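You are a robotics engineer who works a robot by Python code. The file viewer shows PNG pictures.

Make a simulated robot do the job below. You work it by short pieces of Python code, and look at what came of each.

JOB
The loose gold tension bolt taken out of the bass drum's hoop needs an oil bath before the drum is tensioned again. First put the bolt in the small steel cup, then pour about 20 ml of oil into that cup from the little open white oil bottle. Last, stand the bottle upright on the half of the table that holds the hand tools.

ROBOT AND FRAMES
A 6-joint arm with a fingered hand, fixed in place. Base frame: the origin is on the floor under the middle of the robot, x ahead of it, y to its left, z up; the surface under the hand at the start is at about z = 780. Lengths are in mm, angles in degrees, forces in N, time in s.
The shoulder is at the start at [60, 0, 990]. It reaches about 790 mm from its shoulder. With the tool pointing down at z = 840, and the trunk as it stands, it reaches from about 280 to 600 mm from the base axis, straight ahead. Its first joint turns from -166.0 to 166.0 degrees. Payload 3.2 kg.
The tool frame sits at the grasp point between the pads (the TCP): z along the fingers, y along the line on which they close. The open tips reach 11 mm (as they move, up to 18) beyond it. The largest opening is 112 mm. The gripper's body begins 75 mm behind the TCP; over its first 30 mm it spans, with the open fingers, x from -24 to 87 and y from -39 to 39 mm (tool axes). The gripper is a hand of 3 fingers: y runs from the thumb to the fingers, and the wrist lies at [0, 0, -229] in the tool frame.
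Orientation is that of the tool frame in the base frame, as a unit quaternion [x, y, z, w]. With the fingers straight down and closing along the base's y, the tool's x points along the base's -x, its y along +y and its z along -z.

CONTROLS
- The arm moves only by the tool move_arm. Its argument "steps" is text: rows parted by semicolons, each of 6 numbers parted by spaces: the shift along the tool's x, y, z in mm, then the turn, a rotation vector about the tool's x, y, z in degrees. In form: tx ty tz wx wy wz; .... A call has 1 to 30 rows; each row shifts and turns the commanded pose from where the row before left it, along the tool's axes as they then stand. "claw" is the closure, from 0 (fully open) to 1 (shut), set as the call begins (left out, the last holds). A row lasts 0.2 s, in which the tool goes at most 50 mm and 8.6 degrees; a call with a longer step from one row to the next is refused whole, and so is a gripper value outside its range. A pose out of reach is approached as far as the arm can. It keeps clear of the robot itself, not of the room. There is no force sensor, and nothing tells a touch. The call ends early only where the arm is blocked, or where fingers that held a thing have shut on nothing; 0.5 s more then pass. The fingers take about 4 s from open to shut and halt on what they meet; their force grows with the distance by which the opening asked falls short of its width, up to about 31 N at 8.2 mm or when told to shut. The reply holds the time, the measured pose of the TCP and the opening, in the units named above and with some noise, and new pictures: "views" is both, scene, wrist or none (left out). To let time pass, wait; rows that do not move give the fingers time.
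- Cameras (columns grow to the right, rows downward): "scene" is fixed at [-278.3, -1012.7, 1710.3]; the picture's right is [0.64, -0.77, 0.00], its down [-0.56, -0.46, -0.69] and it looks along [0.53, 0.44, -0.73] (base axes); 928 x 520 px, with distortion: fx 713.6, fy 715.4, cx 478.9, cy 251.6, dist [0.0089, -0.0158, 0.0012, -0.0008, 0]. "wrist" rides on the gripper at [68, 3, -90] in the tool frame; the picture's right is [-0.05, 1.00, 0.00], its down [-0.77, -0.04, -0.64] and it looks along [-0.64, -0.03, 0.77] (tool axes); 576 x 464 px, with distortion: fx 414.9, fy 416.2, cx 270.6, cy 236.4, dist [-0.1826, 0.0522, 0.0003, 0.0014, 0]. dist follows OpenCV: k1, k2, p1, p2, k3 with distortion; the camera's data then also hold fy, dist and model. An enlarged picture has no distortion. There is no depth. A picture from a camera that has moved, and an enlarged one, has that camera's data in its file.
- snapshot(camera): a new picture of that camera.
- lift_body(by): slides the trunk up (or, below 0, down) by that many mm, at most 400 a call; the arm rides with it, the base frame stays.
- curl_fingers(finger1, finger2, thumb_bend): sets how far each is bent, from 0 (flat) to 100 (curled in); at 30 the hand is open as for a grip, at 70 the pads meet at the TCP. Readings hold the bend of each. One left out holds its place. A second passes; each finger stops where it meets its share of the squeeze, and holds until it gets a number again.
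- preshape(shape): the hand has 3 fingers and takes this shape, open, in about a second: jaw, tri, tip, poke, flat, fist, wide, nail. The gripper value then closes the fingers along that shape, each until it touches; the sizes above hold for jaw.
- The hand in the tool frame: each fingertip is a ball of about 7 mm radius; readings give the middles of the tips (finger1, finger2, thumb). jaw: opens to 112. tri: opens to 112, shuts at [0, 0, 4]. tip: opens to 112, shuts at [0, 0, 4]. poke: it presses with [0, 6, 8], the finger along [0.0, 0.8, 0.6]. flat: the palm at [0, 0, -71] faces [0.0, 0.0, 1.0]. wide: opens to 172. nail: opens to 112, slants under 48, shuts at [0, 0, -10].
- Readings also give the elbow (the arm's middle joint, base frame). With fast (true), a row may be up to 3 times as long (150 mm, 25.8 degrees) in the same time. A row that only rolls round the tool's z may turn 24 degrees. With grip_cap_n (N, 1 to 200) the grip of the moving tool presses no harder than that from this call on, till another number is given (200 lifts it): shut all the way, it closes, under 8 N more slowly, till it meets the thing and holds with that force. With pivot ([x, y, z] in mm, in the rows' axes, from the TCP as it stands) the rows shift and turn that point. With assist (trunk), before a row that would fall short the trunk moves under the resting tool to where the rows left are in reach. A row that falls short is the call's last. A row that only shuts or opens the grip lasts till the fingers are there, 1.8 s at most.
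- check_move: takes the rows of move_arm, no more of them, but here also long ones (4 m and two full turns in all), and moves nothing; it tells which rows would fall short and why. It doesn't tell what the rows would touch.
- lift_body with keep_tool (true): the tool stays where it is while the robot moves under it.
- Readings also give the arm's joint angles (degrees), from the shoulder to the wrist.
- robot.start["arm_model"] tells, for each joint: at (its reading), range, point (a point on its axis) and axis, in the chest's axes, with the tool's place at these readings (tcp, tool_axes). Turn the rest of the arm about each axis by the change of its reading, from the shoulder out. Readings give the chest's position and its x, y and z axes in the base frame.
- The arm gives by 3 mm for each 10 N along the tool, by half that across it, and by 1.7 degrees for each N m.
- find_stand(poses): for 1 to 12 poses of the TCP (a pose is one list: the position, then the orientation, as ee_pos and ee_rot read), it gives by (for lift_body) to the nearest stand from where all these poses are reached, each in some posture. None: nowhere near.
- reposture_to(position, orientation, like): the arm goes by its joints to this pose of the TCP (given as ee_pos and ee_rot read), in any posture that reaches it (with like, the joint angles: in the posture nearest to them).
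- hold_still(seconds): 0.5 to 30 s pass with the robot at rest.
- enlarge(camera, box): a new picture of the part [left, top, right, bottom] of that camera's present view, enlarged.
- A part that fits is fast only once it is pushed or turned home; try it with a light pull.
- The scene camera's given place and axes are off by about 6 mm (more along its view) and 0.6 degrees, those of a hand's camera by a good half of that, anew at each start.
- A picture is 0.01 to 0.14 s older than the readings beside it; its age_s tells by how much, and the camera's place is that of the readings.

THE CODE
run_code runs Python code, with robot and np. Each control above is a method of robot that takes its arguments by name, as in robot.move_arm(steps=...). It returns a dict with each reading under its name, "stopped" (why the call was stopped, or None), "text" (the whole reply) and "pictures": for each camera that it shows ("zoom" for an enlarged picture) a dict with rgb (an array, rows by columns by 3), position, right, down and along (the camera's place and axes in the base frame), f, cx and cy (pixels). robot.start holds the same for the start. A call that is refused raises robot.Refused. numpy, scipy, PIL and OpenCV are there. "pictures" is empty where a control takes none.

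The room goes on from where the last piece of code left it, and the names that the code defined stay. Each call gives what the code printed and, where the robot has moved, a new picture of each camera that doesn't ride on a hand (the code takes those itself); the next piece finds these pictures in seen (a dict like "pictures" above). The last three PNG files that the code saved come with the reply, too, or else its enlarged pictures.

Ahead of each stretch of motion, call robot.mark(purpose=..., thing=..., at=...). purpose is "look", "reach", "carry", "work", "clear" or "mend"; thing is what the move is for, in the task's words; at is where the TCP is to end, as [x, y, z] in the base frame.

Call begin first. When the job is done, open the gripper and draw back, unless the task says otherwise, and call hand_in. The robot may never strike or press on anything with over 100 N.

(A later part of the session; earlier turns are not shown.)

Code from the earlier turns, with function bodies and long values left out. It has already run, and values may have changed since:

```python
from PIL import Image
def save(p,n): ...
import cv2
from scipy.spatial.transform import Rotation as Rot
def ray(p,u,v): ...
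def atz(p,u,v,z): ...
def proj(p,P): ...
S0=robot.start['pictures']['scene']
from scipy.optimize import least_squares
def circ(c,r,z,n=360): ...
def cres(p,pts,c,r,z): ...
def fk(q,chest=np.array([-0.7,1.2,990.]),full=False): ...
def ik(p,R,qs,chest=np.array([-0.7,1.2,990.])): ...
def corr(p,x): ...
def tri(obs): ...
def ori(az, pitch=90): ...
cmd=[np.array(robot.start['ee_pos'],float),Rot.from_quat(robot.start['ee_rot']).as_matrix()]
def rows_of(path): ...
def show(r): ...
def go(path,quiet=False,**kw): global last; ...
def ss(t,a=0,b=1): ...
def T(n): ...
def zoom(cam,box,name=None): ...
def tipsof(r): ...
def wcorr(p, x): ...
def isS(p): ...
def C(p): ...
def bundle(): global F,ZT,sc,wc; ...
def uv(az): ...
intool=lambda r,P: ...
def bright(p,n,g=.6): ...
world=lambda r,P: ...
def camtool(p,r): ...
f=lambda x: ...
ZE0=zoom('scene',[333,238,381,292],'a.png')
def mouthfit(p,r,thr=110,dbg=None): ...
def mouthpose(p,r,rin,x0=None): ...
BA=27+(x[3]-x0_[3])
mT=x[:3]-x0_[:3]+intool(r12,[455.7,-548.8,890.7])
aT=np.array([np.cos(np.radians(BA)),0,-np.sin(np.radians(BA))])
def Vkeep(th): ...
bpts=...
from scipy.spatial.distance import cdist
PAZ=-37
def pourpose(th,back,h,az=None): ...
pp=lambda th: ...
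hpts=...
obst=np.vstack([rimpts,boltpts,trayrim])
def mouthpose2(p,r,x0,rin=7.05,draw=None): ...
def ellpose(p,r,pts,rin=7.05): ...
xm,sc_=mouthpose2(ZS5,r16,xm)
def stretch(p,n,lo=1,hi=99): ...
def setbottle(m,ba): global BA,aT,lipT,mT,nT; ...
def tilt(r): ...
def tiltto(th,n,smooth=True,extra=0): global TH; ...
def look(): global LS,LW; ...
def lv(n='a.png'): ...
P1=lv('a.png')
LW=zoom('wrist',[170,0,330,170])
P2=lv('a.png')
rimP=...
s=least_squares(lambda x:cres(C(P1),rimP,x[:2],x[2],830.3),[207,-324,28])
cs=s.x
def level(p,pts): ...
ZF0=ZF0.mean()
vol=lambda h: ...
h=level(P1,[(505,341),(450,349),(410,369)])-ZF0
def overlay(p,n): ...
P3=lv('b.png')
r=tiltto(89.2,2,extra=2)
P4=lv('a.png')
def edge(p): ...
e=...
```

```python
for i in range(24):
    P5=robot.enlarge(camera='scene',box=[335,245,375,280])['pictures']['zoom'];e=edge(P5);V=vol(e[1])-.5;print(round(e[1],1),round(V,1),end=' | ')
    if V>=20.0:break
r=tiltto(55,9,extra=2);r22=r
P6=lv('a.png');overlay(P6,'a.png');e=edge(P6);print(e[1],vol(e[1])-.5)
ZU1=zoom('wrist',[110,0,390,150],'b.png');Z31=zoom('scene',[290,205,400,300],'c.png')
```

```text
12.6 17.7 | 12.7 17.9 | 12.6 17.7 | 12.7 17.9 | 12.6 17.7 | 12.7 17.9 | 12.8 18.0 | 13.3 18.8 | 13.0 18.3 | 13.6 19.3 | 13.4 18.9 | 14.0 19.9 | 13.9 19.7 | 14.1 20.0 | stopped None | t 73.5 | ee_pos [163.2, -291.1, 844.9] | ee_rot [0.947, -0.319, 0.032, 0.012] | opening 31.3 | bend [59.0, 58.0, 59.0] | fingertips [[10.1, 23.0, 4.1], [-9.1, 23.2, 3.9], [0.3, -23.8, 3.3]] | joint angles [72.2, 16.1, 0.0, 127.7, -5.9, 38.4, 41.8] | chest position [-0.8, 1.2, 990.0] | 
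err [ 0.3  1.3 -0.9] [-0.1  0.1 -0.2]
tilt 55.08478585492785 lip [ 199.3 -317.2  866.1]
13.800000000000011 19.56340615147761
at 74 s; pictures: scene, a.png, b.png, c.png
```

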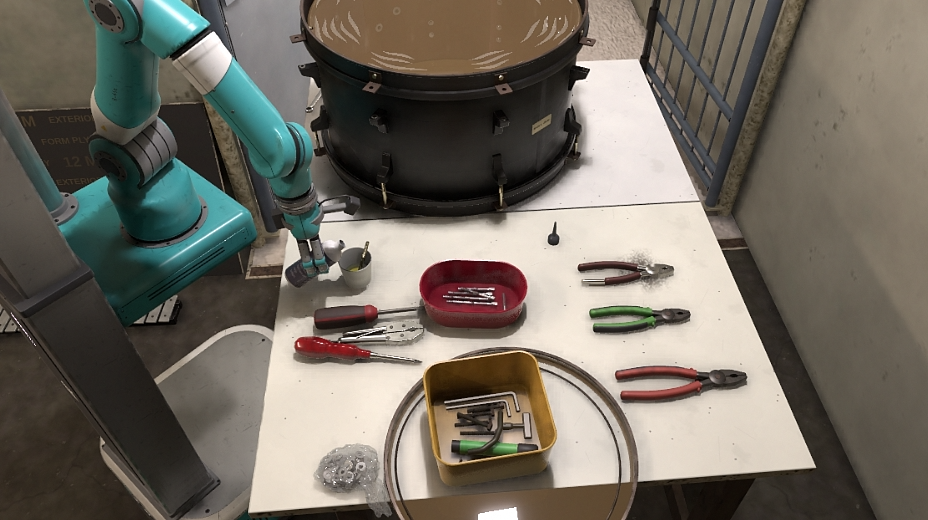

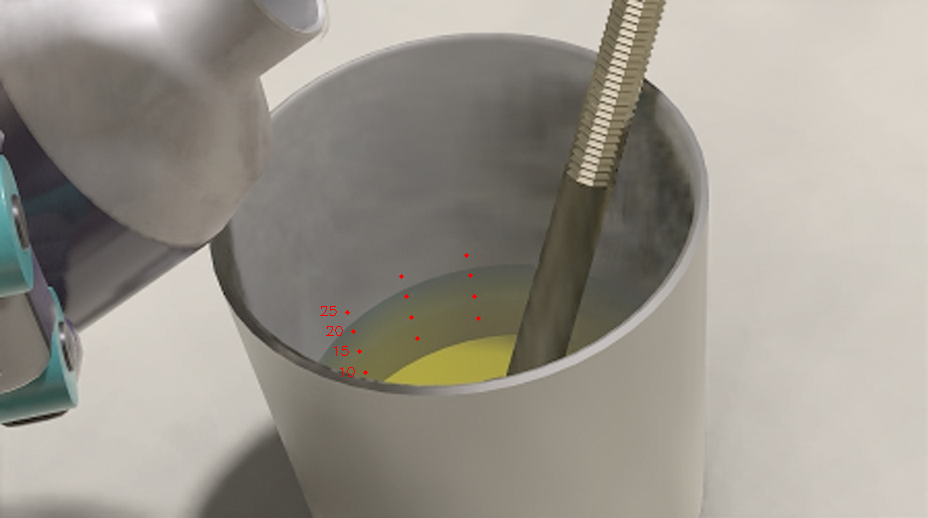

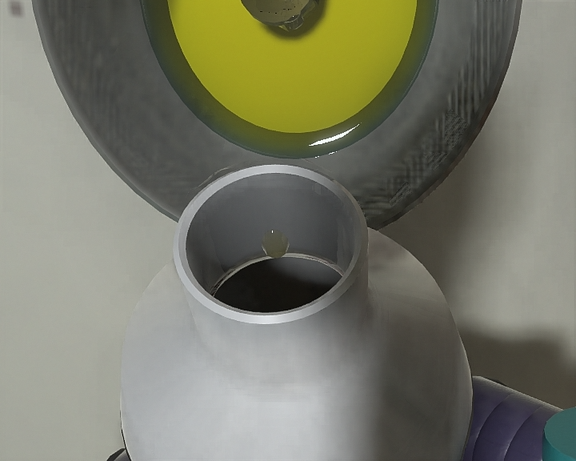

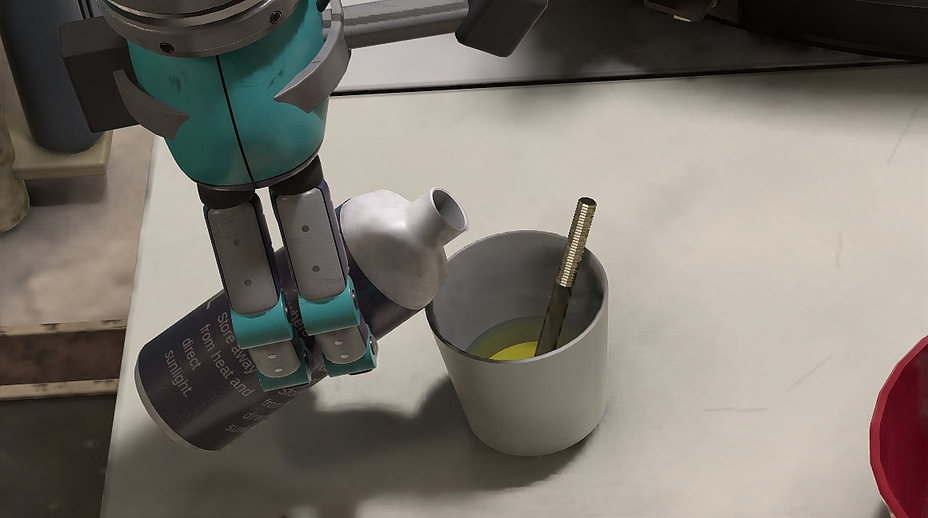

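```python
ZS9=zoom('wrist',[170,30,330,190]);x9,_=mouthpose2(ZS9,r22,xm);print(x9,_)
spot=np.array([450.5,-545.5,780.])
baseT=mT-110.7*aT;Rf=ori(PAZ,BA);pf=spot-Rf@baseT;print(pf)
robot.mark(purpose='carry',thing='white oil bottle',at=[float(v) for v in pf])
p0=cmd[0].copy();p1=pf+[0,0,14];path=[]
for t in T(28):
    p=p0+(p1-p0)*ss(t,.17,.85);p[2]=p0[2]+(928-p0[2])*ss(t,0,.3)+(p1[2]-928)*ss(t,.68,1)
    path.append((p,ori(PAZ,BA+55*(1-ss(t,0,.8)))))
q=np.array(r22['joint angles']);ok=True;ds=[]
for p,R in path:
    q,e=ik(p,R,q);d=cdist(np.vstack([bpts,hpts])@R.T+p,obst).min();ds.append(d);ok&=(e<.5)&(d>6)
c=robot.check_move(steps=rows_of(path))['text'];print(np.array(ds),c,ok)
if ok and 'every row is in reach' in c:
    r=go(path,views='wrist');r23=r;W23=r['pictures']['wrist'];save(W23,'a.png')
    ZS10=zoom('wrist',[170,30,330,190],'b.png');Z32=zoom('scene',[480,190,600,300],'c.png')
    print(mouthpose(ZS10,r,7.05),mouthpose2(ZS10,r,xm))
```

```text
[ 45.3  -0.3 -28.   29.2  -1.5] -42.86238479614258
[ 449.4 -545.9  842.1]
[10.6 17.8 27.9 39.1 49.6 55.1 52.9 44.2 37.  37.7 21.8 28.8 46.  72.  67.5 44.7 37.2 38.5 40.4 44.  47.  50.9 53.9 55.  50.6 42.5 37.3 35.3] every row is in reach
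fingertips at the last pose, as now bent (base frame): [[443.0, -569.0, 863.0], [435.0, -563.0, 846.0], [467.0, -529.0, 854.0]] True
stopped None | t 79.6 | ee_pos [451.1, -545.4, 856.0] | ee_rot [0.827, -0.277, 0.465, 0.154] | opening 31.3 | bend [59.0, 58.0, 59.0] | fingertips [[10.1, 23.0, 4.1], [-9.1, 23.2, 3.9], [0.3, -23.8, 3.3]] | joint angles [61.4, 57.7, 0.0, 73.1, 101.5, 25.4, -38.8] | chest position [-0.7, 1.1, 990.0] | 
err [ 1.7  0.5 -0.1] [0.3 0.2 0.1]
(array([ 42.7,  -0.9, -24.8,  30.7,   0.1]), array([ 0.9,  0. , -0.5]), np.float64(0.04967299995845753)) (array([ 42.7,  -0.9, -25. ,  30.8,   0. ]), np.float64(-111.05876922607422))
at 80 s; pictures: scene, a.png, b.png, c.png
```

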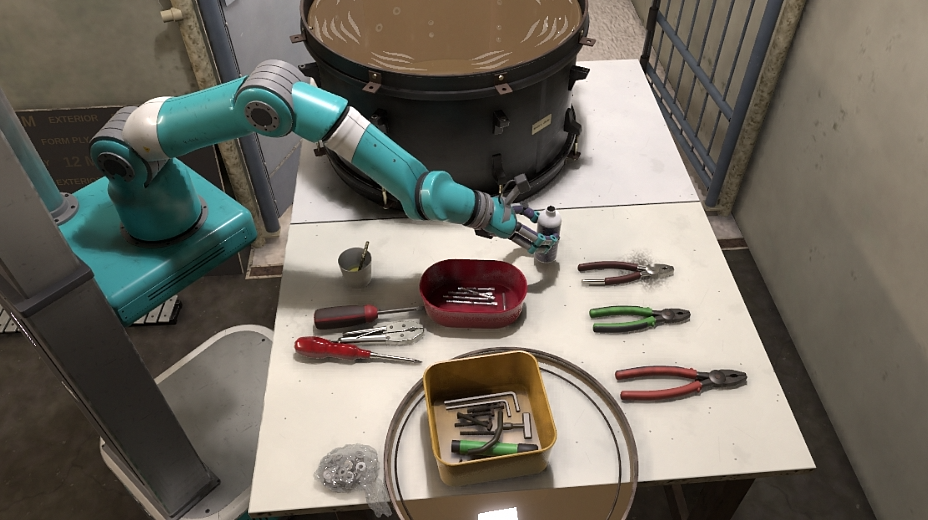

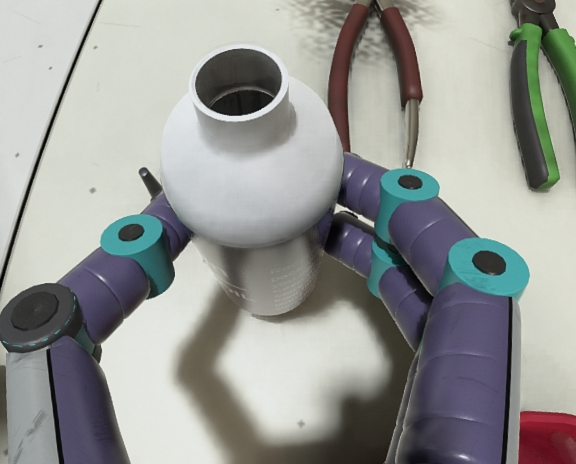

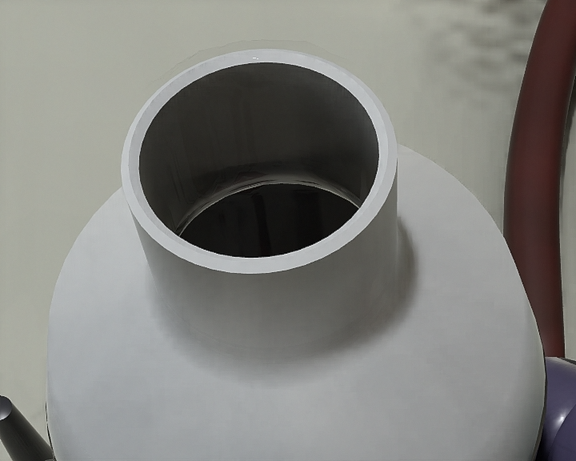

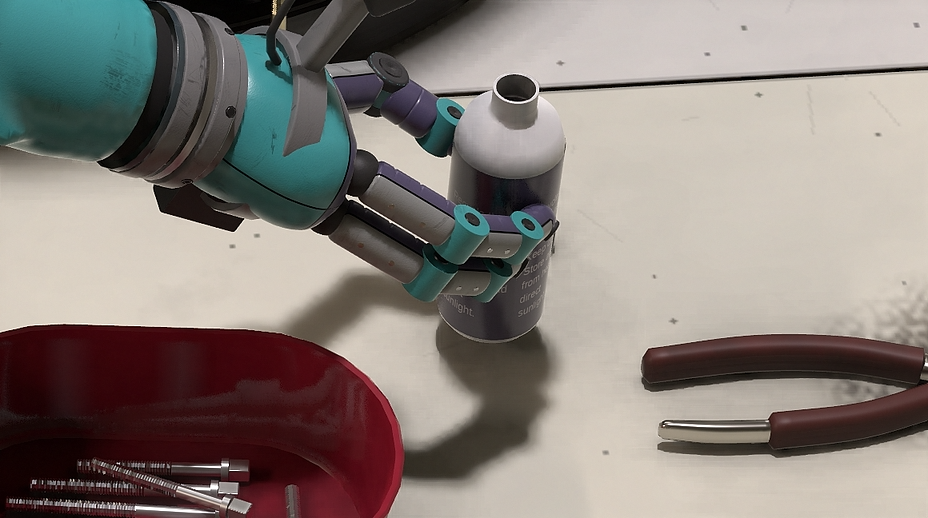

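```python
dz=world(r23,[42.7,-.9,-25.0])[2]-890.7;print(dz)
p0=cmd[0].copy();R_=ori(PAZ,30.6)
r=go([(p0+np.array([0,0,-(dz+0.8)])*ss(t),R_) for t in T(5)]);r24=r
Zx=zoom('wrist',[170,30,330,190]);x=mouthpose(Zx,r,7.05)[0];mz=world(r,x[:3])[2];print(x,mz)
if mz<891.8:
    robot.mark(purpose='clear',thing='white oil bottle',at=[375,-490,935])
    r=go([(cmd[0],cmd[1])],claw=0.42,views='wrist');r25=r;save(r['pictures']['wrist'],'a.png')
    Zx=zoom('wrist',[170,30,330,190]);x,n,_=mouthpose(Zx,r,7.05);print(x,world(r,x[:3]),Rot.from_quat(r['ee_rot']).apply(n).tolist())
Z33=zoom('scene',[480,190,600,300],'c.png')
```

```text
14.77488434427778
stopped None | t 81.0 | ee_pos [449.9, -545.5, 841.2] | ee_rot [0.824, -0.277, 0.469, 0.157] | opening 31.3 | bend [59.0, 58.0, 59.0] | fingertips [[10.1, 23.0, 4.1], [-9.1, 23.2, 3.9], [0.3, -23.8, 3.3]] | joint angles [61.4, 59.4, 0.0, 73.5, 107.1, 26.5, -45.4] | chest position [-0.7, 1.1, 990.0] | 
err [0.5 0.4 0.7] [ 0.1  0.1 -0.1]
[ 44.5  -2.5 -23.6  30.6   0.1] 891.5304876556627
stopped None | t 82.4 | ee_pos [449.8, -545.5, 841.1] | ee_rot [0.824, -0.277, 0.469, 0.157] | opening 64.4 | bend [47.0, 47.0, 47.0] | fingertips [[10.1, 39.1, 4.6], [-10.4, 38.2, 4.8], [-0.5, -40.6, 4.0]] | joint angles [61.4, 59.4, 0.0, 73.4, 107.1, 26.5, -45.4] | chest position [-0.7, 1.1, 990.0] | 
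err [0.4 0.4 0.6] [ 0.1  0.1 -0.1]
[ 44.6  -2.5 -23.7  30.8   0. ] [ 453.2 -545.   891.6] [-0.002270844045002966, 0.0001661056428205397, 0.9999974078347599]
at 82 s; pictures: scene, a.png, c.png
```

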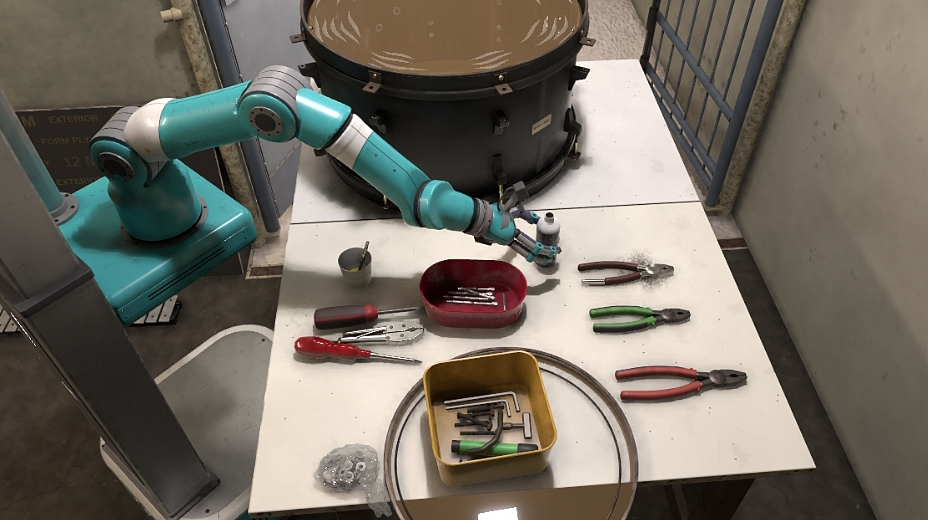

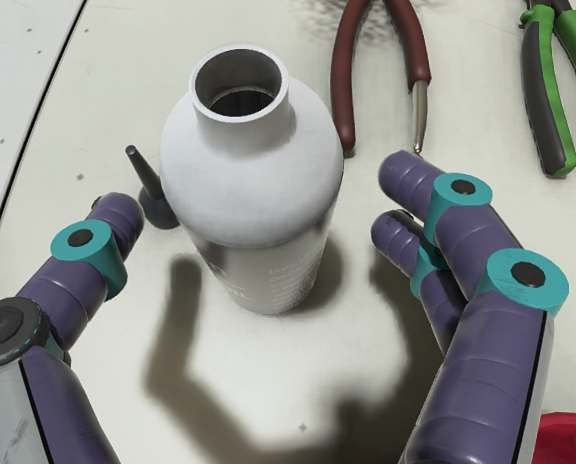

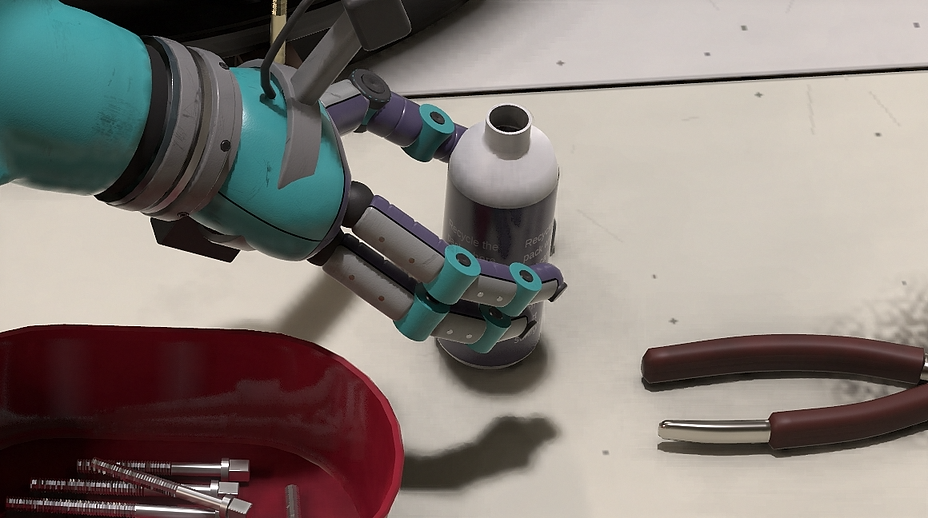

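```python
p0=cmd[0].copy();R_=cmd[1];d=-105*uv(PAZ)+[0,0,115]
robot.mark(purpose='clear',thing='white oil bottle',at=[float(v) for v in p0+d])
r=go([(p0+d*np.array([ss(t,0,.9),ss(t,0,.9),ss(t)]),R_) for t in T(9)],claw=0.0)
SE=robot.snapshot(camera='scene')['pictures']['scene']
Image.fromarray(np.vstack([S0['rgb'][170:,230:830],SE['rgb'][170:,230:830]])).save('a.png')
Z34=zoom('scene',[295,220,415,300],'b.png');Z35=zoom('scene',[490,195,610,285],'c.png')
h=level(P6,[(500,265),(450,273),(400,292),(352,325)])-ZF0;print(h,vol(h)-.9)
```

```text
stopped None | t 84.6 | ee_pos [365.1, -482.0, 955.4] | ee_rot [0.824, -0.276, 0.468, 0.157] | opening 112.0 | bend [30.0, 30.0, 29.0] | fingertips [[10.0, 63.4, 4.2], [-9.8, 61.8, 3.8], [0.1, -64.2, 4.0]] | joint angles [67.8, 30.6, 0.0, 102.8, 98.9, 31.8, -44.1] | chest position [-0.8, 1.2, 990.0] | 
err [-0.4  0.7 -0.1] [ 0.1  0.2 -0. ]
[15.1 15.2 15.2 15.1] [21.2 21.3 21.3 21.2]
at 85 s; pictures: scene, a.png, b.png, c.png
```

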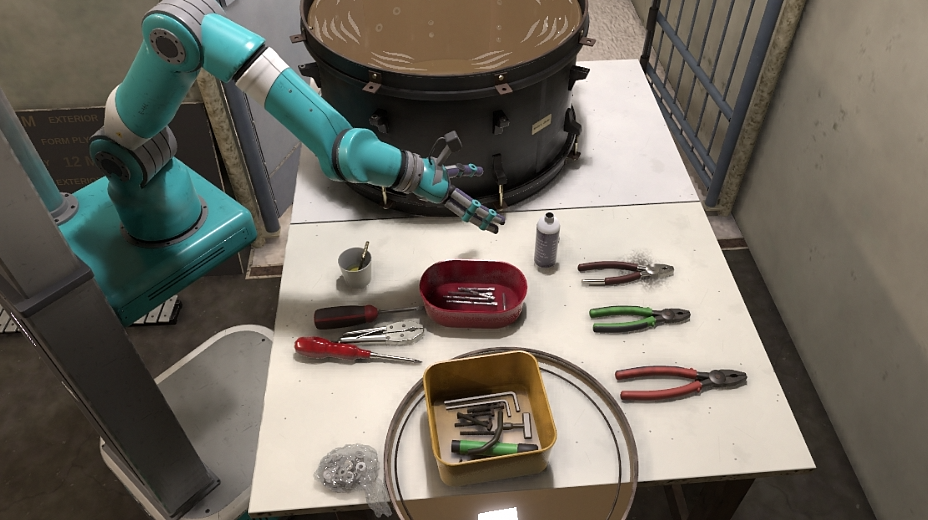

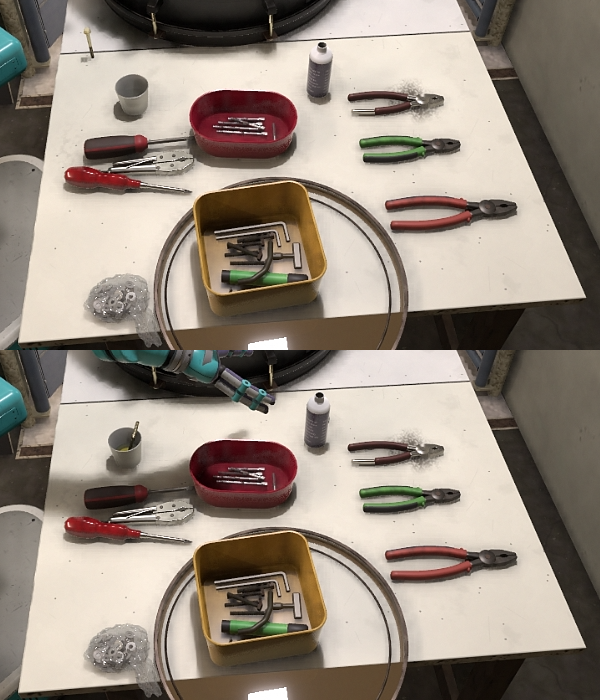

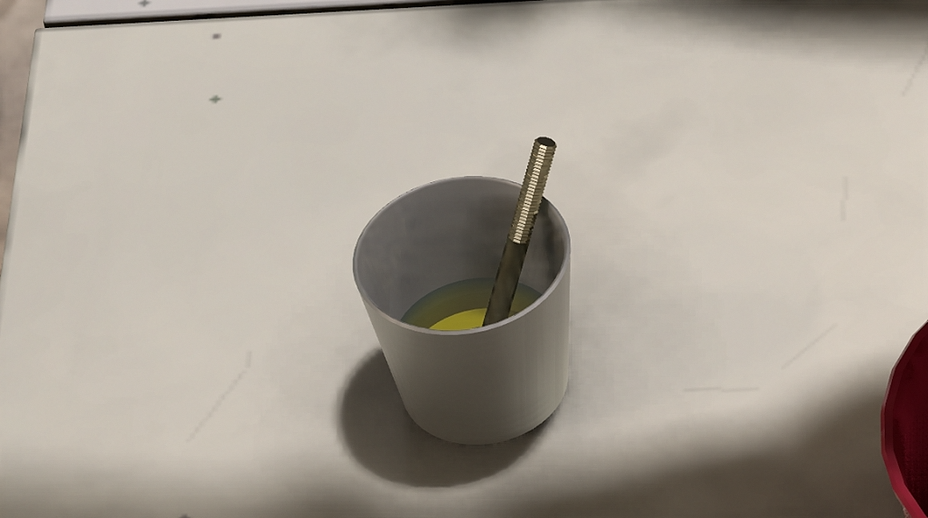

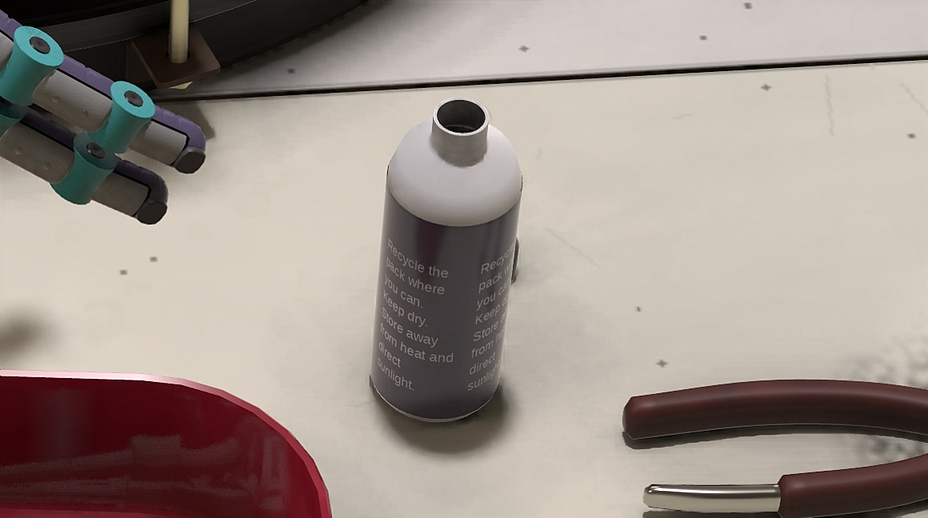

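Request:
hand_in()

```text
Handed in.
```

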